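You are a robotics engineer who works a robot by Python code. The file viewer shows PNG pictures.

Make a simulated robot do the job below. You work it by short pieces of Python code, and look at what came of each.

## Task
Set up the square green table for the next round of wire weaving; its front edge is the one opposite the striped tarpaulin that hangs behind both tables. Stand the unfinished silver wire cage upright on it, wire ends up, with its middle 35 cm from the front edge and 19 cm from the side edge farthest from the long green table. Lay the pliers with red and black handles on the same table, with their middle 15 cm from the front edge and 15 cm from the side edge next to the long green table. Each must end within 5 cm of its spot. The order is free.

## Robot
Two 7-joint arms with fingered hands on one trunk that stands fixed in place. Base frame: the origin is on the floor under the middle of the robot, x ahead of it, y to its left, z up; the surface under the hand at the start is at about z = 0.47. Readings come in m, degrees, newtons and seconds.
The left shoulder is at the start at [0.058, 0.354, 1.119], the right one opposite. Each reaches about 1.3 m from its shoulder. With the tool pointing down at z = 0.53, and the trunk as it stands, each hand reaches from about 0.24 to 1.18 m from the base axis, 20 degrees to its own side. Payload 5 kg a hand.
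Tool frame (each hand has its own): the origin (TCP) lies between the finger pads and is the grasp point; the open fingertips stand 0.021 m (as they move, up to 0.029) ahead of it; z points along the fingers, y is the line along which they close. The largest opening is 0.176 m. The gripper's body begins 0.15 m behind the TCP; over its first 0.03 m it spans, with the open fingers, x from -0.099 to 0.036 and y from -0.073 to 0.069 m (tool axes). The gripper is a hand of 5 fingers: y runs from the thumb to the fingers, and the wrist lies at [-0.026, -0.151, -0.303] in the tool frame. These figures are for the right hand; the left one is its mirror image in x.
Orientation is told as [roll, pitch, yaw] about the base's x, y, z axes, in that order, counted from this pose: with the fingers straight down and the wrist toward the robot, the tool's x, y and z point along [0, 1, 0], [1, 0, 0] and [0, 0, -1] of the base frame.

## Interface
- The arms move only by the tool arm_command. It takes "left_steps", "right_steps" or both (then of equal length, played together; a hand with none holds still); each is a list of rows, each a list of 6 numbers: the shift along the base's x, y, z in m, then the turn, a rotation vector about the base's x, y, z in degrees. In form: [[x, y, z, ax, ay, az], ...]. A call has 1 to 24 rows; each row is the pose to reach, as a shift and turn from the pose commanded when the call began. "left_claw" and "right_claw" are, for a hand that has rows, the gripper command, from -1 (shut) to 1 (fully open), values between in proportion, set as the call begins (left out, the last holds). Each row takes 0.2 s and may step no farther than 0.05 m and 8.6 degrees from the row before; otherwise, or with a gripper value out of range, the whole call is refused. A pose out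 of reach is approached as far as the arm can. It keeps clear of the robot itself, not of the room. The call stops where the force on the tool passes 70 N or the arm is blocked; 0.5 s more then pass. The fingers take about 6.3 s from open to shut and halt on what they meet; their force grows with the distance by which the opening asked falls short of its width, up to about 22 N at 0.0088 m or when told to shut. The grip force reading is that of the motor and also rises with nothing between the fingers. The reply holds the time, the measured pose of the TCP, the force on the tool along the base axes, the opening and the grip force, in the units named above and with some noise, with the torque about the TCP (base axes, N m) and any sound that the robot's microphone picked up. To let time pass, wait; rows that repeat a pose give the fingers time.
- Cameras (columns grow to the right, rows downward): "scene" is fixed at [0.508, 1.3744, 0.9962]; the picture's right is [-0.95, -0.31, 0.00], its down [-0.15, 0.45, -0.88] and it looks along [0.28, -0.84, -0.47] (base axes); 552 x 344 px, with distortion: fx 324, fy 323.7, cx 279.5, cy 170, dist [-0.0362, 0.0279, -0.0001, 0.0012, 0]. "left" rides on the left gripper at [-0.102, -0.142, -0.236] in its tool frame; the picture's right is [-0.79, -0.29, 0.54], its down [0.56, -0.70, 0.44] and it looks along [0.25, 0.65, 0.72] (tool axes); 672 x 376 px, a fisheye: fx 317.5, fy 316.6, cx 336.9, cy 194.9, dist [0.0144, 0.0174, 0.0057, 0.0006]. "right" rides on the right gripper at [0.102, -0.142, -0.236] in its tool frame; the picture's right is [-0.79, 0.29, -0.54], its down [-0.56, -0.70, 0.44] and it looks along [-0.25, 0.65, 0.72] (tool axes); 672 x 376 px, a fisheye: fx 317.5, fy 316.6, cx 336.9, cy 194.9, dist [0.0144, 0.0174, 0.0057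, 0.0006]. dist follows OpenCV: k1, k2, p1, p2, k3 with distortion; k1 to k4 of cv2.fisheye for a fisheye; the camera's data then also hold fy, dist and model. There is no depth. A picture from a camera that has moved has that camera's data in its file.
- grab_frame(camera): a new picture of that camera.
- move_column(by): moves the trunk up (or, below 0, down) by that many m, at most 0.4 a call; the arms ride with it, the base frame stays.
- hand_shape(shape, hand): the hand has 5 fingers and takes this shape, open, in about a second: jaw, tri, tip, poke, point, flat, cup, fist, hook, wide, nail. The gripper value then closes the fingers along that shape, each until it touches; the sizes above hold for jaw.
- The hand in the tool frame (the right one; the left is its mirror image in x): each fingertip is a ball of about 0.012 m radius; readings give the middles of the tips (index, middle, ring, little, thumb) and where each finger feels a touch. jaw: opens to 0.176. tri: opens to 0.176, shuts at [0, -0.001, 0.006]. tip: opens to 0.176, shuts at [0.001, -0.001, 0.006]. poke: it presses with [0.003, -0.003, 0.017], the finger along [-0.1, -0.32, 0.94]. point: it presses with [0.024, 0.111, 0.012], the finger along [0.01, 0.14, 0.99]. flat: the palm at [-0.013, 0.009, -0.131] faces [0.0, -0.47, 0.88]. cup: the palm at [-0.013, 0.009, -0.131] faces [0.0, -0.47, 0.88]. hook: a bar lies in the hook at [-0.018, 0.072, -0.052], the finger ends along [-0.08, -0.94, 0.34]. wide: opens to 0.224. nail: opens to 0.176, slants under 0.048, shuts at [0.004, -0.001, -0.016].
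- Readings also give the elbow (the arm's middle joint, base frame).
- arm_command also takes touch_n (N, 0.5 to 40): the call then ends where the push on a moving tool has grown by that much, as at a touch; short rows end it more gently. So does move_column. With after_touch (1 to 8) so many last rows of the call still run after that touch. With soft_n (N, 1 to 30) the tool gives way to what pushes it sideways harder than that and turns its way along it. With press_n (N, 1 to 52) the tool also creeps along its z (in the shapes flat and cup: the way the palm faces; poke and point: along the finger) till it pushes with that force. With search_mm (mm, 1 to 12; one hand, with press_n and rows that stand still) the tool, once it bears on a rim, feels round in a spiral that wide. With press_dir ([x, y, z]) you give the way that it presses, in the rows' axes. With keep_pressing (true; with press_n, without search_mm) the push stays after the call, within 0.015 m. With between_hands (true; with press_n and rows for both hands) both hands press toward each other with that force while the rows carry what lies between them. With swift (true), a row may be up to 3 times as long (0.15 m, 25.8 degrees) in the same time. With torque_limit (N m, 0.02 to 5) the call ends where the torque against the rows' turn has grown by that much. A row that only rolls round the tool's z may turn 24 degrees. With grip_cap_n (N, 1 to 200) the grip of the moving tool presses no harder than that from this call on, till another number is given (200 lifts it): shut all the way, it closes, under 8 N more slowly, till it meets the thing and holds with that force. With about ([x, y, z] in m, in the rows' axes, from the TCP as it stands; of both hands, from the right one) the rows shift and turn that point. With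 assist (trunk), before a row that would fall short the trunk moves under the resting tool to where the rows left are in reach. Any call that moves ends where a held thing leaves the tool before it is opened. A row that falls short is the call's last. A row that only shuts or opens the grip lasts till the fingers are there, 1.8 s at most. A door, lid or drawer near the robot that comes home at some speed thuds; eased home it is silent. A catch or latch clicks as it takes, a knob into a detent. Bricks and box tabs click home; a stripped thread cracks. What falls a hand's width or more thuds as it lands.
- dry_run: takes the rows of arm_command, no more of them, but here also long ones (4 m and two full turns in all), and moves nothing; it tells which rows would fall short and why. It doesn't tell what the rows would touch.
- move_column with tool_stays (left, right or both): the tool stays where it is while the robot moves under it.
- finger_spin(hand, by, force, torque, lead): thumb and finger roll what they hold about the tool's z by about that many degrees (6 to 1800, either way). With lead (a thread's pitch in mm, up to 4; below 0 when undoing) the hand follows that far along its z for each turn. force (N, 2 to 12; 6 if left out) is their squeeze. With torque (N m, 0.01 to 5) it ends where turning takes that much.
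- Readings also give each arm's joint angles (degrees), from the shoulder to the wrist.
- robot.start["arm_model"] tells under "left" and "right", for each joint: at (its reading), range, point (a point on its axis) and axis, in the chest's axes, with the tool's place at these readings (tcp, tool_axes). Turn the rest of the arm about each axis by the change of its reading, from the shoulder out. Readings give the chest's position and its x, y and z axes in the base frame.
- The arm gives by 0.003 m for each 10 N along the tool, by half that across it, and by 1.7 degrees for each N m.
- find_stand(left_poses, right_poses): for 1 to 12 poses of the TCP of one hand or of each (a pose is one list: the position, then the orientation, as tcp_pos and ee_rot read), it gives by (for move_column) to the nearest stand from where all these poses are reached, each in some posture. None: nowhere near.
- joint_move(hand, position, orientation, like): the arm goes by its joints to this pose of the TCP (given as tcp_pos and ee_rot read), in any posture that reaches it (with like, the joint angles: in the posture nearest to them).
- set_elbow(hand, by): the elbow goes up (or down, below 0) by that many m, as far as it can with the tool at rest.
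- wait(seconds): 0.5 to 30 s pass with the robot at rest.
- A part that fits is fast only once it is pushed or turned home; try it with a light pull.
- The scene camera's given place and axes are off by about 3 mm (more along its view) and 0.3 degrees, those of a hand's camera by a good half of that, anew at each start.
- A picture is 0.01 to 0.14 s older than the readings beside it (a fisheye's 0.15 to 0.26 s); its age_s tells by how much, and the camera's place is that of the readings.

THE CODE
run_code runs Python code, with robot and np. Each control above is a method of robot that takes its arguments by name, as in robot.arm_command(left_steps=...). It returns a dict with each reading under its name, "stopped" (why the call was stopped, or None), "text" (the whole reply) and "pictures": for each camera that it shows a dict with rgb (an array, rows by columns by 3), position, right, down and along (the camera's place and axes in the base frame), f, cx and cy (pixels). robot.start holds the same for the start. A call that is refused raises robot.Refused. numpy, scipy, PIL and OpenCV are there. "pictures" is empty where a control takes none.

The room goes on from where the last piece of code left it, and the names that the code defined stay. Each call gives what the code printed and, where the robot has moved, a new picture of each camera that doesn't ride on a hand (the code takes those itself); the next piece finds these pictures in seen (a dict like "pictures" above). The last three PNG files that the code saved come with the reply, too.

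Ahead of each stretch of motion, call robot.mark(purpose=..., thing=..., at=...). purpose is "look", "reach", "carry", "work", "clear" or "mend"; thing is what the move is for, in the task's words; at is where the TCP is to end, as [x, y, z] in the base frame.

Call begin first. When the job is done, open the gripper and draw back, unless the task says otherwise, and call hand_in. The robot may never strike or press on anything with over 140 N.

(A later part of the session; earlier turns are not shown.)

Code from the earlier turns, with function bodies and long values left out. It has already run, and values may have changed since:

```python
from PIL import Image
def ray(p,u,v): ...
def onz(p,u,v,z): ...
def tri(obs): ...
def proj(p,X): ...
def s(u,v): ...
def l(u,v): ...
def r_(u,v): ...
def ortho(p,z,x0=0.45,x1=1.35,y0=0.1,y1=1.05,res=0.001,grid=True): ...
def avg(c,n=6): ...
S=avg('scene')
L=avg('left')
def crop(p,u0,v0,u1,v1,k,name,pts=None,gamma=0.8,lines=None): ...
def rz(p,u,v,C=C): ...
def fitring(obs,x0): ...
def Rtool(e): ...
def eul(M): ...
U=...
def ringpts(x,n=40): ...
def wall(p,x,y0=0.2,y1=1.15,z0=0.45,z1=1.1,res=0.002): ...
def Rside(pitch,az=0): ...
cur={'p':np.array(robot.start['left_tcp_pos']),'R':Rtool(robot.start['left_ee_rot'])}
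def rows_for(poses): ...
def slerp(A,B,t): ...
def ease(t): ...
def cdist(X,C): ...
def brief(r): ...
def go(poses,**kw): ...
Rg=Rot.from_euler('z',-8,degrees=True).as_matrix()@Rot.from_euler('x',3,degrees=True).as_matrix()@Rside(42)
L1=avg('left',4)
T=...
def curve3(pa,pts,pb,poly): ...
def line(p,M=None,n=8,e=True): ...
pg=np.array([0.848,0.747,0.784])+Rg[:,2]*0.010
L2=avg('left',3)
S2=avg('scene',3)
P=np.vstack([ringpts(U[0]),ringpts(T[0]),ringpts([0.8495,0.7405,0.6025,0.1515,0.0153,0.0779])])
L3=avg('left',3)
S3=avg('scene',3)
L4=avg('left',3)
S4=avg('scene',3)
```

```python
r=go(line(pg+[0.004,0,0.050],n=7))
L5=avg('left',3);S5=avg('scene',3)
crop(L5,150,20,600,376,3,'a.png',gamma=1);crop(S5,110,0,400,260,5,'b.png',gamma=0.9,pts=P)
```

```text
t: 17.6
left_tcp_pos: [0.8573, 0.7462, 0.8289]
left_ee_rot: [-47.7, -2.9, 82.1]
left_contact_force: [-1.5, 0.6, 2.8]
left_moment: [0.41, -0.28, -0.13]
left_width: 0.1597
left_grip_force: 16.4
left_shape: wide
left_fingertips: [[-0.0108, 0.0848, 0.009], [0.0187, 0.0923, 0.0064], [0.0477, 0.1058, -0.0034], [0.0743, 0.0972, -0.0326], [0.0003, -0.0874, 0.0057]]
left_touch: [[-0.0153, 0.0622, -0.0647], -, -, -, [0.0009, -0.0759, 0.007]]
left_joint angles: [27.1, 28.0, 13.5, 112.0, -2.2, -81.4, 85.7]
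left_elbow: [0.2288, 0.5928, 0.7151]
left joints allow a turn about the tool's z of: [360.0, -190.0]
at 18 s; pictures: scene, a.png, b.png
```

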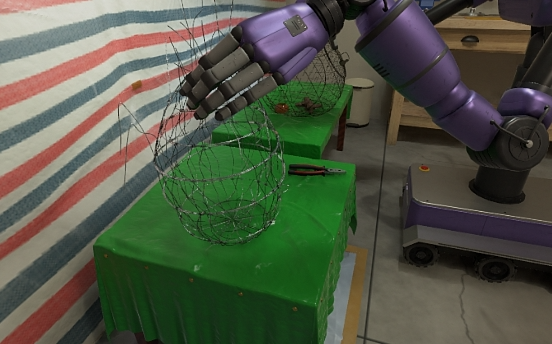

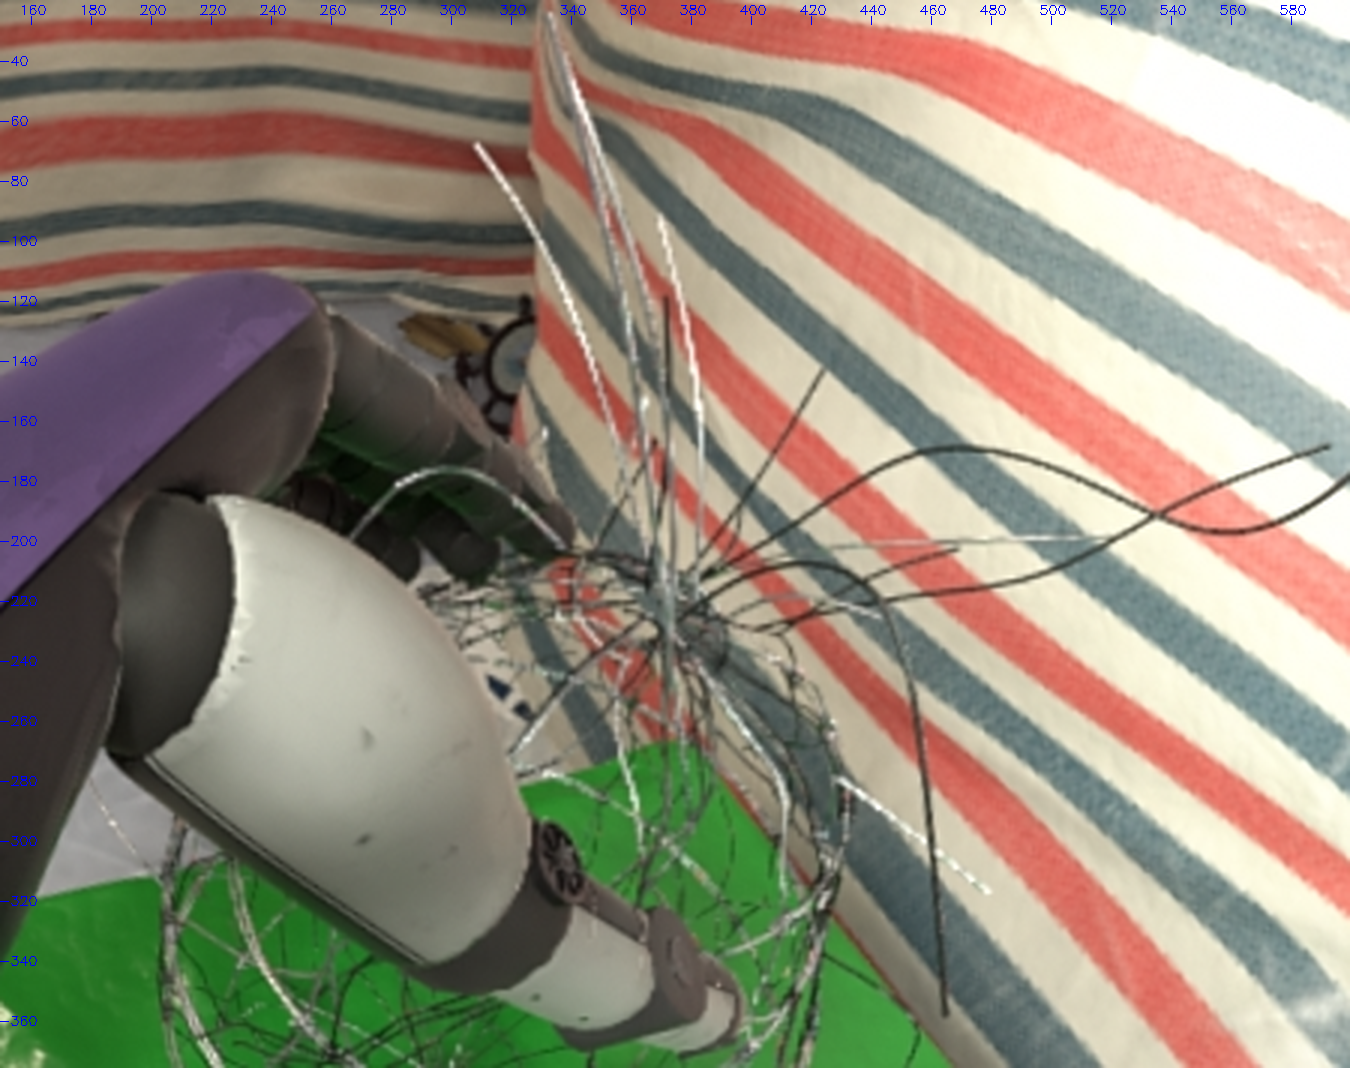

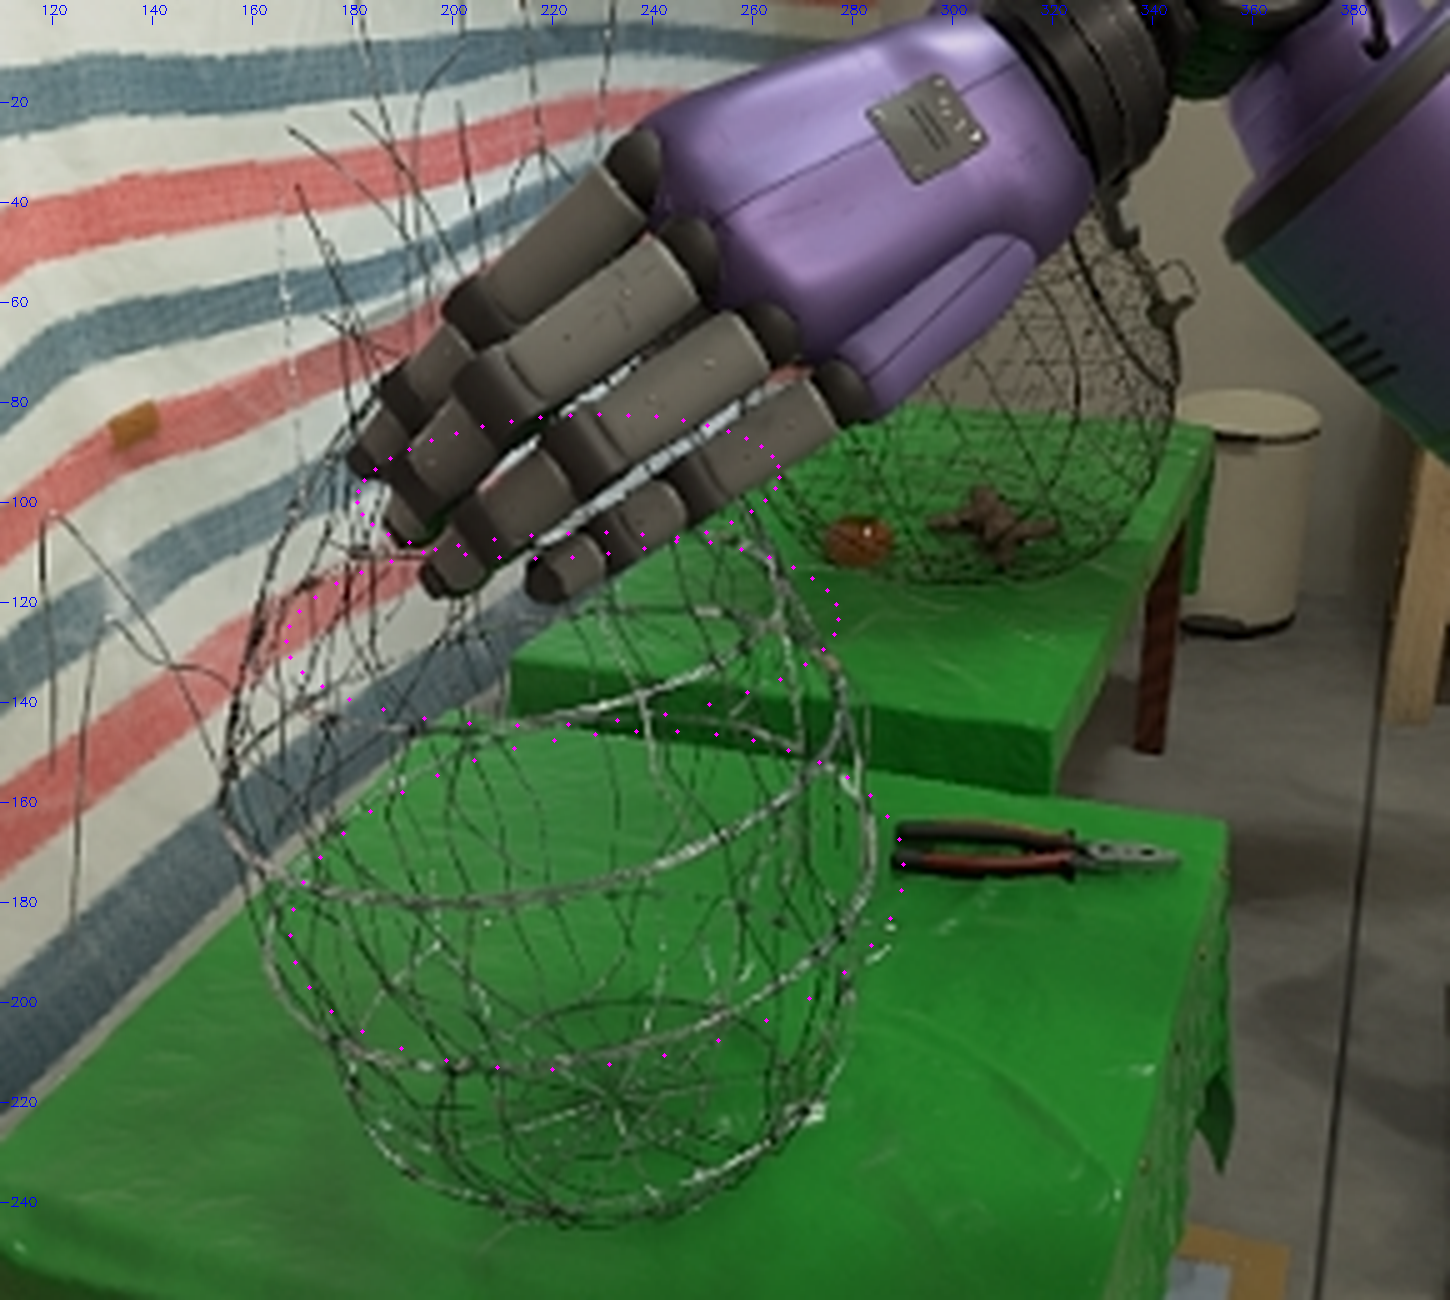

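```python
r5=r
def tool2base(pos,e,q): return np.array(pos)+np.atleast_2d(q)@Rtool(e).T
t3=tool2base([0.8532,0.748,0.7797],[-47.9,-3.2,82],[[-0.0179,0.0546,-0.1107],[0.0214,0.1079,0.0074],[0.0519,0.104,-0.0069],[0.0033,-0.1011,-0.0241]])
t4=tool2base([0.8541,0.7473,0.8014],[-47.8,-3.3,82.1],[[-0.017,0.0623,-0.0936],[0.0494,0.1008,0.0022],[0.0018,-0.0881,-0.0135]])
t5=tool2base([0.8573,0.7462,0.8289],[-47.7,-2.9,82.1],[[-0.0153,0.0622,-0.0647],[0.0009,-0.0759,0.007]])
print(t3,t4,t5,sep='\n')
ims=[]
for p,t in [(L2,None),(L3,t3),(L4,t4),(L5,t5)]:
    crop(p,220,110,380,240,5,'t.png',pts=t,gamma=0.6);ims.append(np.array(Image.open('t.png')))
Image.fromarray(np.vstack([np.hstack(ims[:2]),np.hstack(ims[2:])])).save('a.png')
o,d=ray(L1,375,207);e1=np.array([o+d*t for t in np.arange(0.25,0.45,0.01)])
o,d=ray(L1,317,230);e2=np.array([o+d*t for t in np.arange(0.25,0.45,0.01)])
crop(S,160,0,280,100,10,'b.png',pts=np.vstack([e1,e2]),gamma=1.6)
crop(L,145,0,345,140,7,'c.png',pts=np.vstack([e1,e2]),gamma=1.6)
```

```text
[[0.7907 0.8069 0.8701]
 [0.8596 0.8571 0.7649]
 [0.8284 0.8583 0.7517]
 [0.8191 0.6501 0.7877]]
[[0.8047 0.8126 0.8803]
 [0.837  0.8535 0.7692]
 [0.8308 0.6613 0.8041]]
[[0.8283 0.8101 0.8868]
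 [0.8514 0.6708 0.8197]]
at 18 s; pictures: a.png, b.png, c.png
```

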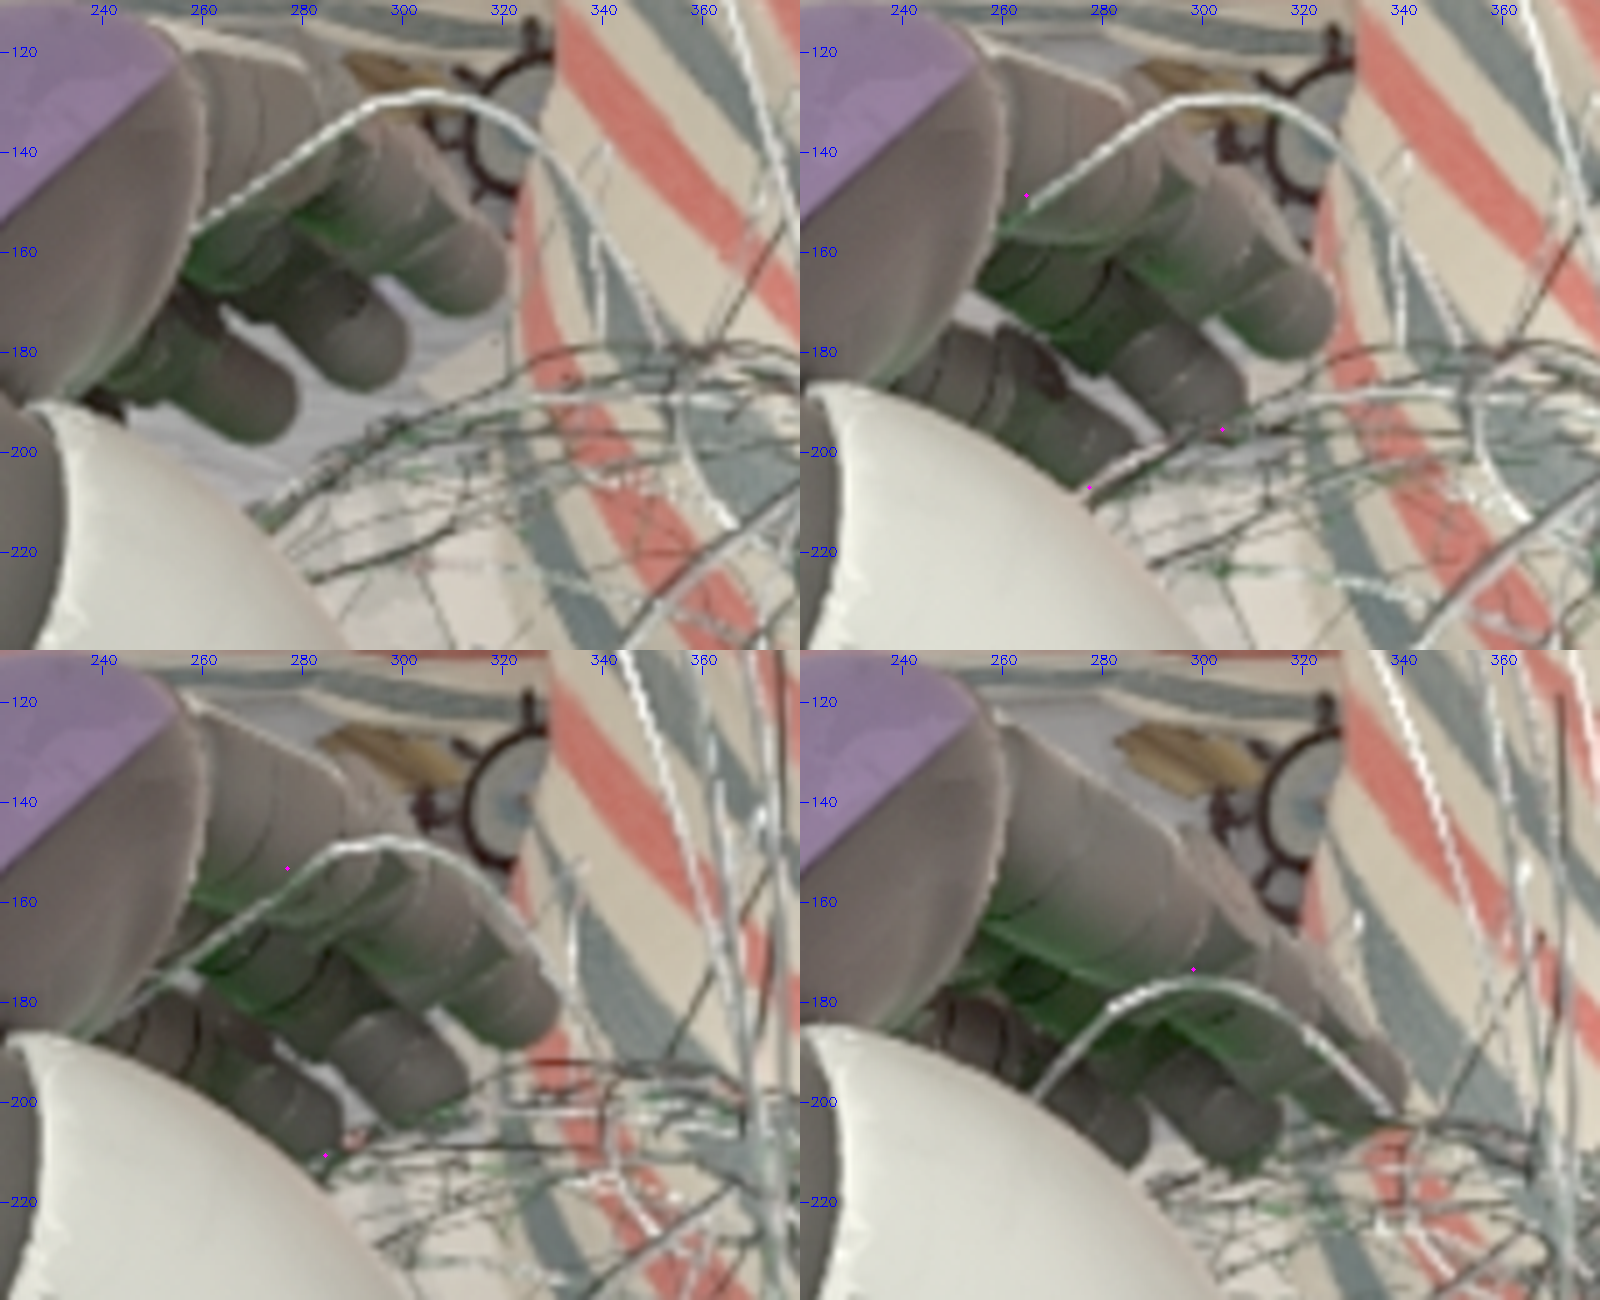

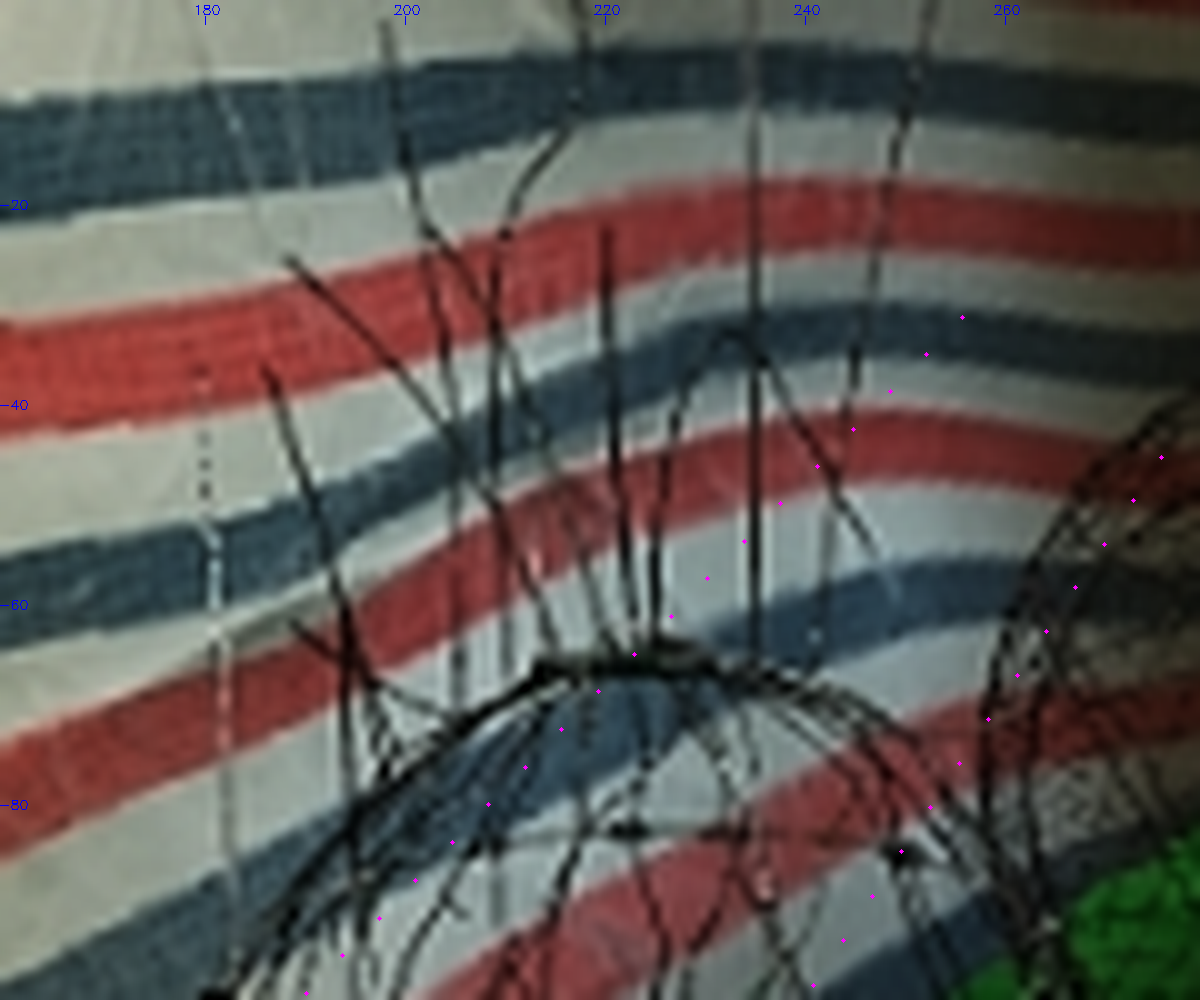

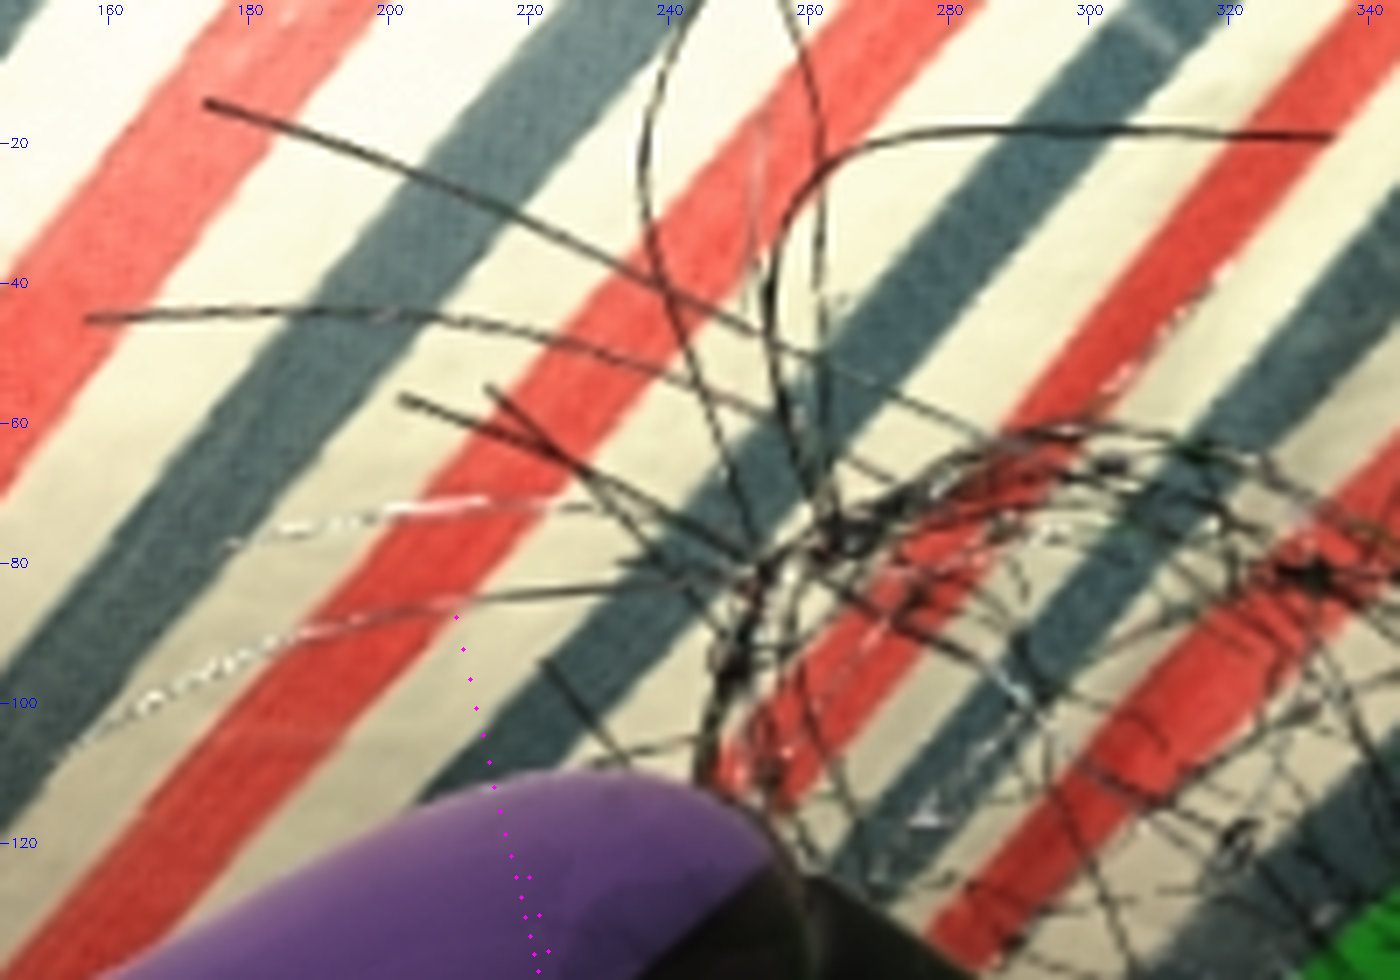

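```python
print('h end',tri([(L,334,19),(L1,510,362)]),'p end',tri([(L1,317,230),(S,240.7,98)]))
W=fitring([(S,*q) for q in [(183,218),(196,234),(215,240),(235,241),(255,236),(270,226),(192,195),(210,184),(235,180)]]+[(L,*q) for q in [(436,200),(432,215),(420,233),(400,249),(377,257),(325,248)]],[0.85,0.74,0.52,0.13,0,0]);print('lowest ring',W)
p0=cur['p'].copy();pb=np.array([0.69,0.752,0.85])
robot.mark(purpose='mend',thing='unfinished silver wire cage',at=pb.tolist())
fr=[0.002,0.005,0.01,0.018,0.03,0.045,0.065,0.09,0.13,0.19,0.28,0.4,0.54,0.68,0.81,0.91,0.975,1]
r=go([(p0+(pb-p0)*f,Rg) for f in fr],left_claw=1)
L6=avg('left',3);S6=avg('scene',4)
P=np.vstack([P,ringpts(W[0])])
crop(L6,150,20,672,376,3,'a.png',gamma=1,pts=P);crop(S6,110,0,400,260,5,'b.png',gamma=0.9,pts=P)
```

```text
h end (array([0.8399, 0.6024, 0.8742]), [0.0009, 0.0009]) p end (array([0.7638, 0.8325, 0.8287]), [0.0002, 0.0002])
lowest ring (array([0.8408, 0.7489, 0.5153, 0.1367, 0.024 , 0.0051]), np.float64(0.008819607380641054))
t: 23.6
left_tcp_pos: [0.6898, 0.7515, 0.851]
left_ee_rot: [-47.6, -2.7, 82.1]
left_contact_force: [1.1, -0.7, -1.4]
left_moment: [-0.03, 0.0, -0.02]
left_width: 0.2232
left_grip_force: 0.0
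left_shape: wide
left_fingertips: [[-0.01, 0.1234, -0.0106], [0.0189, 0.1253, -0.01], [0.0473, 0.1246, -0.0167], [0.0754, 0.1196, -0.0494], [0.0009, -0.1257, -0.0112]]
left_joint angles: [10.8, 28.2, 28.9, 132.4, 6.8, -88.6, 82.4]
left_elbow: [0.1087, 0.6043, 0.6895]
left joints allow a turn about the tool's z of: [360.0, -220.0]
at 24 s; pictures: scene, a.png, b.png
```

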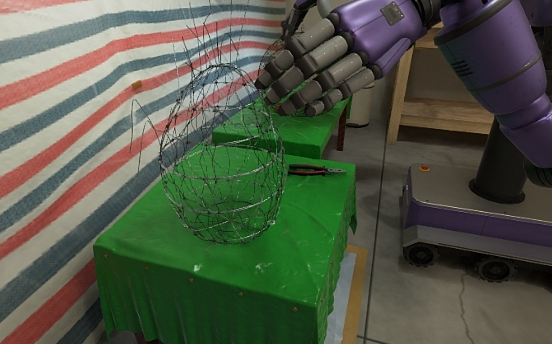

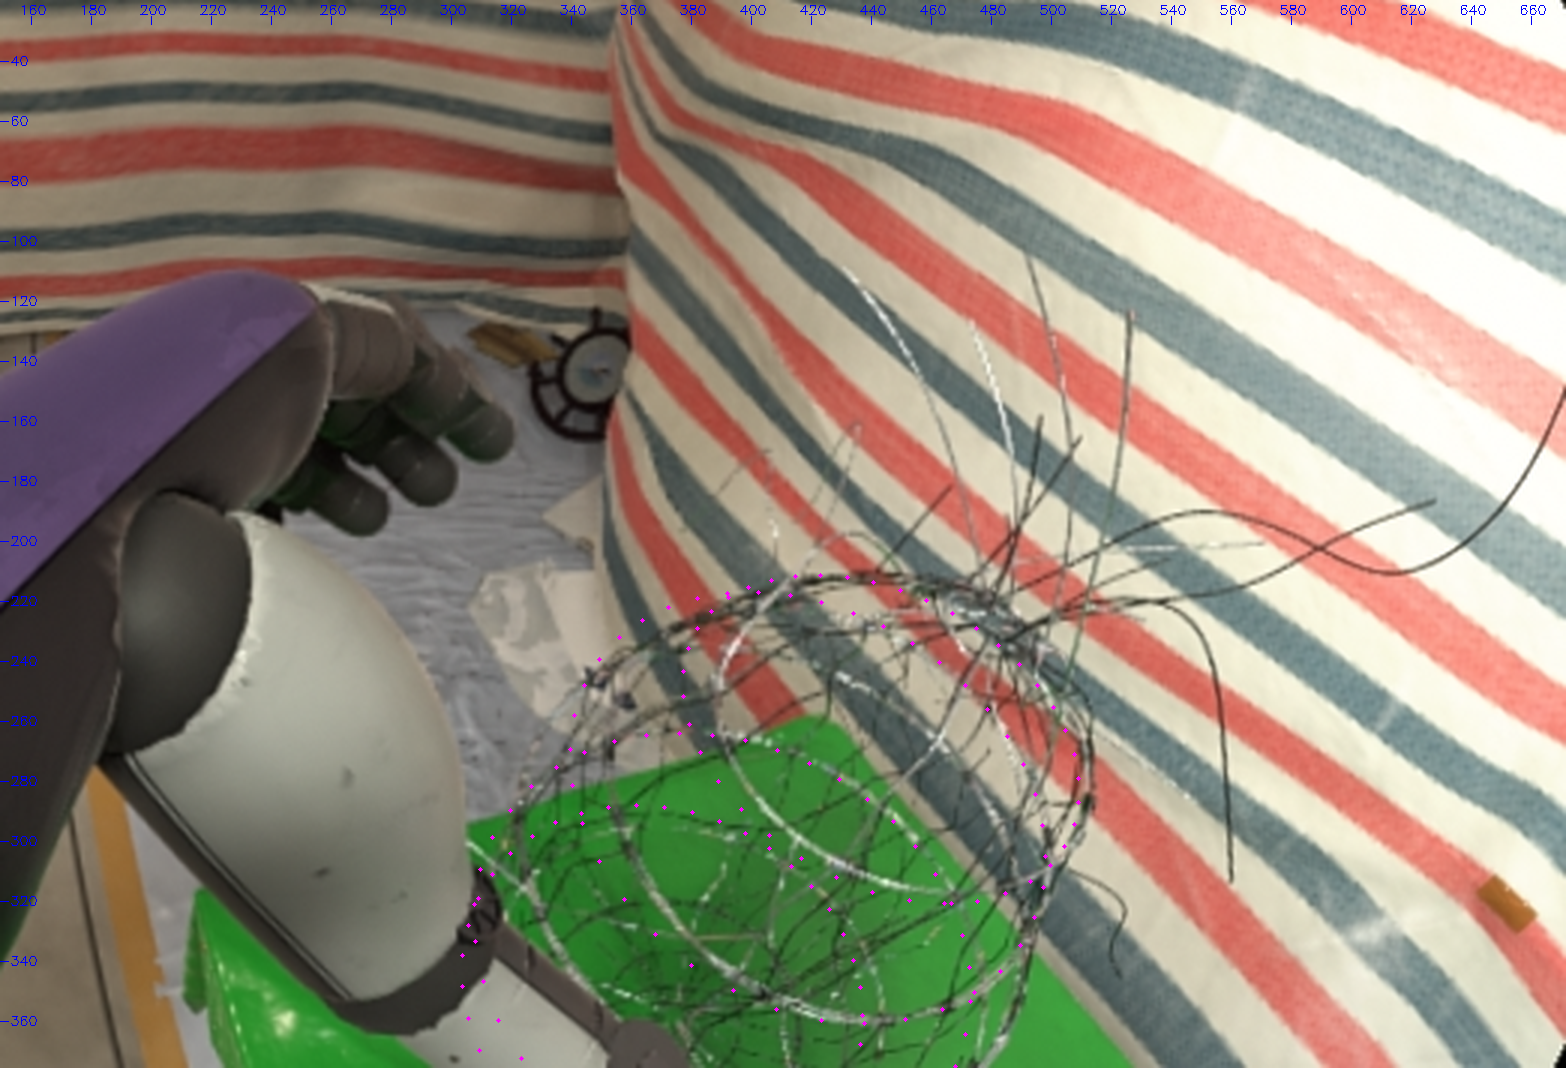

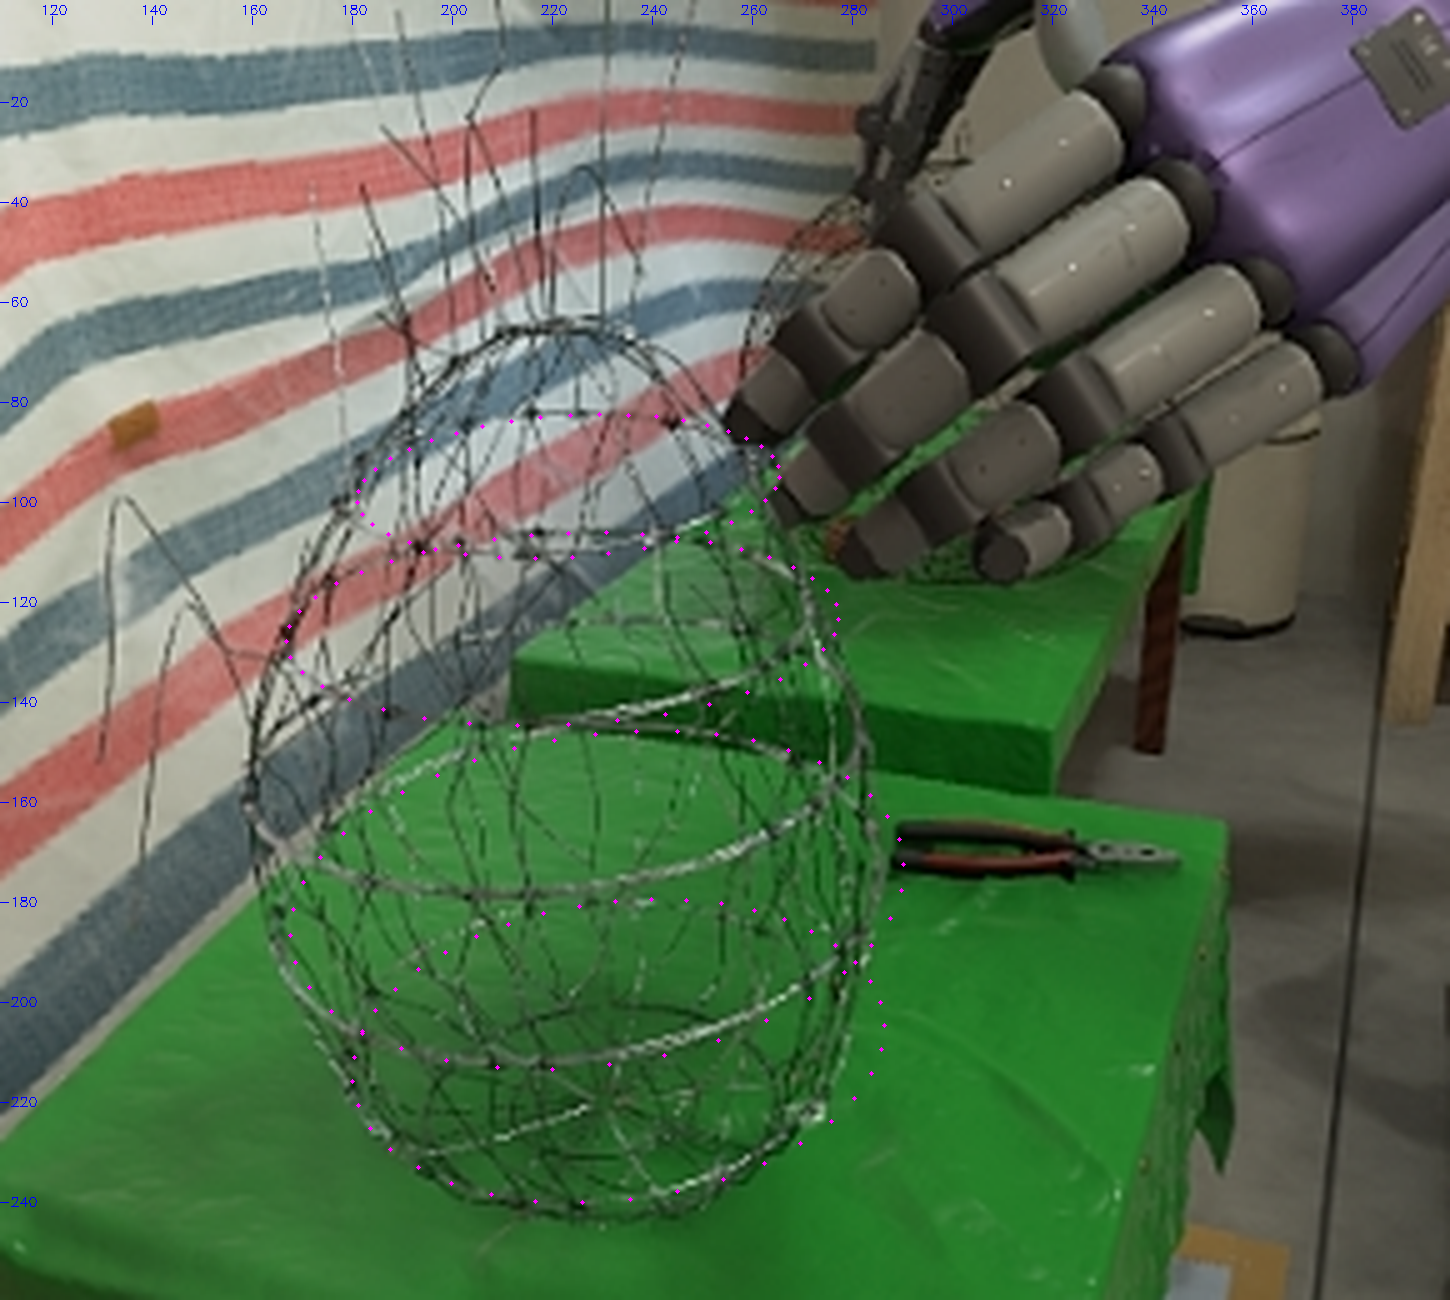

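```python
def on_cyl(p,u,v,C,rad):
    o,d=ray(p,u,v);a=d[:2]@d[:2];b=2*(o[:2]-C)@d[:2];c=(o[:2]-C)@(o[:2]-C)-rad**2;D=b*b-4*a*c
    return o+d*(-b-np.sqrt(max(D,0)))/(2*a)
C0=np.array([0.849,0.740])
for rad in (0.12,0.125,0.13,0.135):
    print(rad,[round(on_cyl(L,*q,C0,rad)[2],3) for q in [(432,215),(420,233),(400,249),(377,257),(325,248)]],[round(on_cyl(S,*q,C0,rad)[2],3) for q in [(196,234),(215,240),(235,241),(255,236),(270,226)]])
print('Q',tri([(S,255,163),(L,326,239)]),tri([(S,279,185),(L,326,239)]),tri([(S,279,185),(L,368,174)]),tri([(S,255,163),(L,335,225)]))
print('hub now',onz(S6,229.5,220.5,0.456))
crop(S6,150,170,300,255,9,'a.png')
crop(L,290,130,470,270,8,'b.png')
Rp=Rside(62,3)
def bez(pts,t):
    pts=[np.array(p,float) for p in pts]
    while len(pts)>1: pts=[a+(b-a)*t for a,b in zip(pts,pts[1:])]
    return pts[0]
n=20;ctrl=[cur['p'],[0.645,0.748,0.74],[0.635,0.742,0.525],[0.695,0.742,0.510]]
poses=[(bez(ctrl,ease(i/n)),slerp(cur['R'],Rp,ease(i/n))) for i in range(1,n+1)]
Rpl=Rtool([0,0,102])
print(robot.dry_run(left_steps=rows_for(poses+[(np.array([0.80,0.742,0.508]),Rp),(np.array([0.70,0.66,0.55]),Rp),(np.array([0.71,0.39,0.53]),Rpl),(np.array([0.71,0.39,0.478]),Rpl)]))['text'])
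```

```text
0.12 [np.float64(0.473), np.float64(0.478), np.float64(0.477), np.float64(0.464), np.float64(0.574)] [np.float64(0.485), np.float64(0.489), np.float64(0.488), np.float64(0.488), np.float64(0.491)]
0.125 [np.float64(0.484), np.float64(0.487), np.float64(0.487), np.float64(0.48), np.float64(0.574)] [np.float64(0.492), np.float64(0.494), np.float64(0.492), np.float64(0.493), np.float64(0.498)]
0.13 [np.float64(0.494), np.float64(0.496), np.float64(0.497), np.float64(0.495), np.float64(0.574)] [np.float64(0.499), np.float64(0.499), np.float64(0.496), np.float64(0.498), np.float64(0.504)]
0.135 [np.float64(0.504), np.float64(0.505), np.float64(0.507), np.float64(0.509), np.float64(0.574)] [np.float64(0.505), np.float64(0.503), np.float64(0.501), np.float64(0.502), np.float64(0.51)]
Q (array([0.7331, 0.8113, 0.6726]), [0.0201, 0.0201]) (array([0.7066, 0.8132, 0.6505]), [0.0144, 0.0144]) (array([0.76  , 0.7146, 0.6134]), [0.0459, 0.0459]) (array([0.7464, 0.7908, 0.664 ]), [0.0149, 0.0149])
hub now [0.8619 0.7413 0.456 ]
every row is in reach
left fingertips at the last pose, as now bent (base frame): [[0.693, 0.512, 0.49], [0.665, 0.508, 0.489], [0.636, 0.502, 0.496], [0.611, 0.492, 0.528], [0.735, 0.267, 0.49]]
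at 24 s; pictures: scene, a.png, b.png
```

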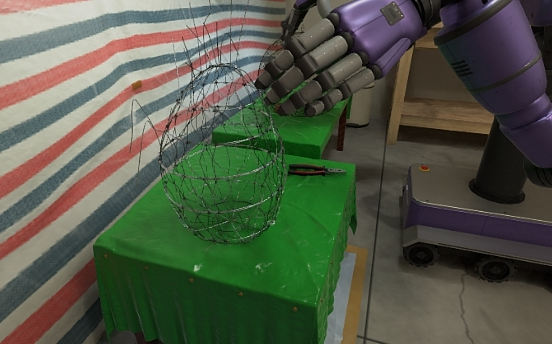

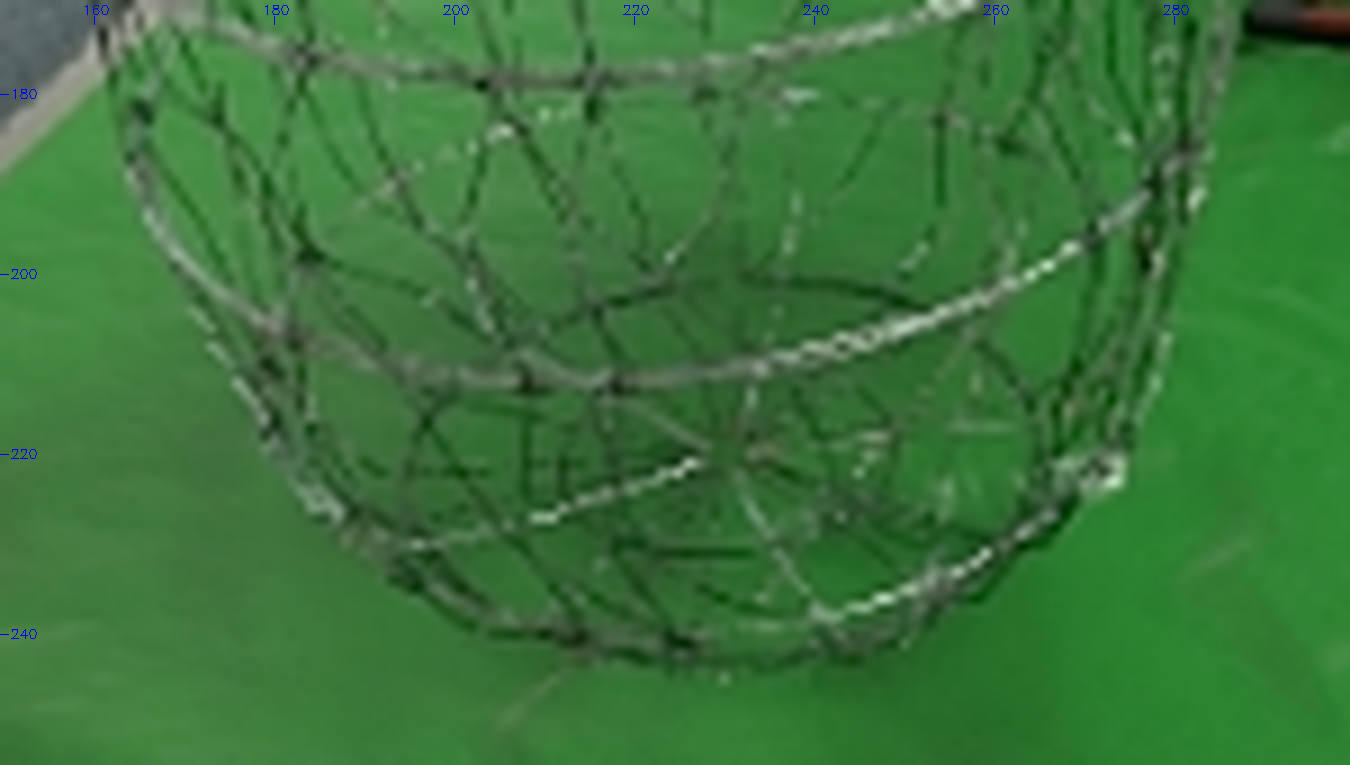

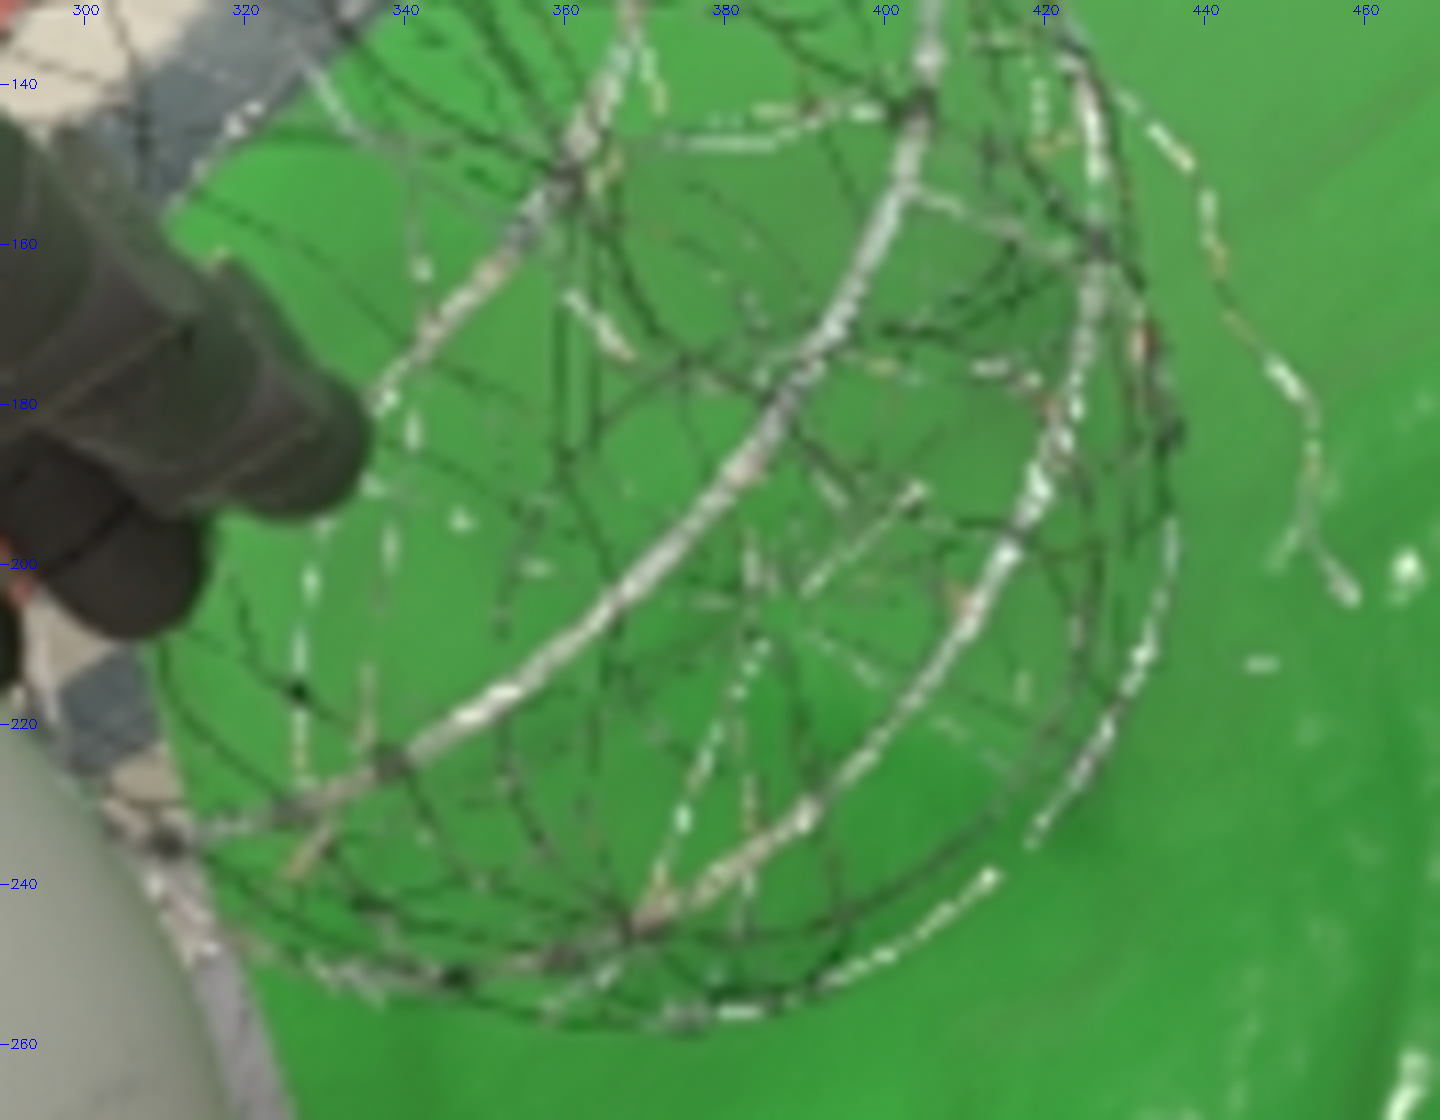

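```python
Rp=Rside(60,3)
ps=np.array([0.700,0.741,0.505])
robot.mark(purpose='reach',thing='unfinished silver wire cage',at=ps.tolist())
r=robot.hand_shape(shape='tri',hand='left')
n=18;ctrl=[cur['p'],[0.635,0.748,0.74],[0.62,0.741,0.515],ps]
poses=[(bez(ctrl,ease(i/n)),slerp(cur['R'],Rp,ease(i/n))) for i in range(1,n+1)]
r=go(poses,left_claw=0.05)
L7=avg('left',3);S7=avg('scene',4)
def cagepts(C): return np.vstack([ringpts([*C,z,rad,0,0]) for z,rad in [(0.5,0.132),(0.6025,0.1515),(0.804,0.092)]]+[[[*C,0.456]]])
P=cagepts([0.862,0.741])
crop(L7,150,0,672,376,3,'a.png',gamma=1,pts=P);crop(S7,110,40,400,290,5,'b.png',gamma=0.9,pts=P)
```

```text
t: 28.5
left_tcp_pos: [0.6989, 0.7406, 0.5056]
left_ee_rot: [-29.8, 0.3, 93.0]
left_contact_force: [-0.1, 0.0, -0.3]
left_moment: [0.02, -0.04, -0.04]
left_width: 0.0917
left_grip_force: 0.0
left_shape: tri
left_fingertips: [[-0.0146, 0.0576, 0.0069], [0.0151, 0.0578, 0.0076], [0.0438, -0.0117, -0.0974], [0.0629, -0.0146, -0.1074], [0.0001, -0.0602, 0.005]]
left_joint angles: [7.8, 15.3, 15.3, 107.5, -17.9, -77.7, 91.1]
left_elbow: [0.0843, 0.4935, 0.6406]
left joints allow a turn about the tool's z of: [360.0, -200.0]
at 28 s; pictures: scene, a.png, b.png
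```

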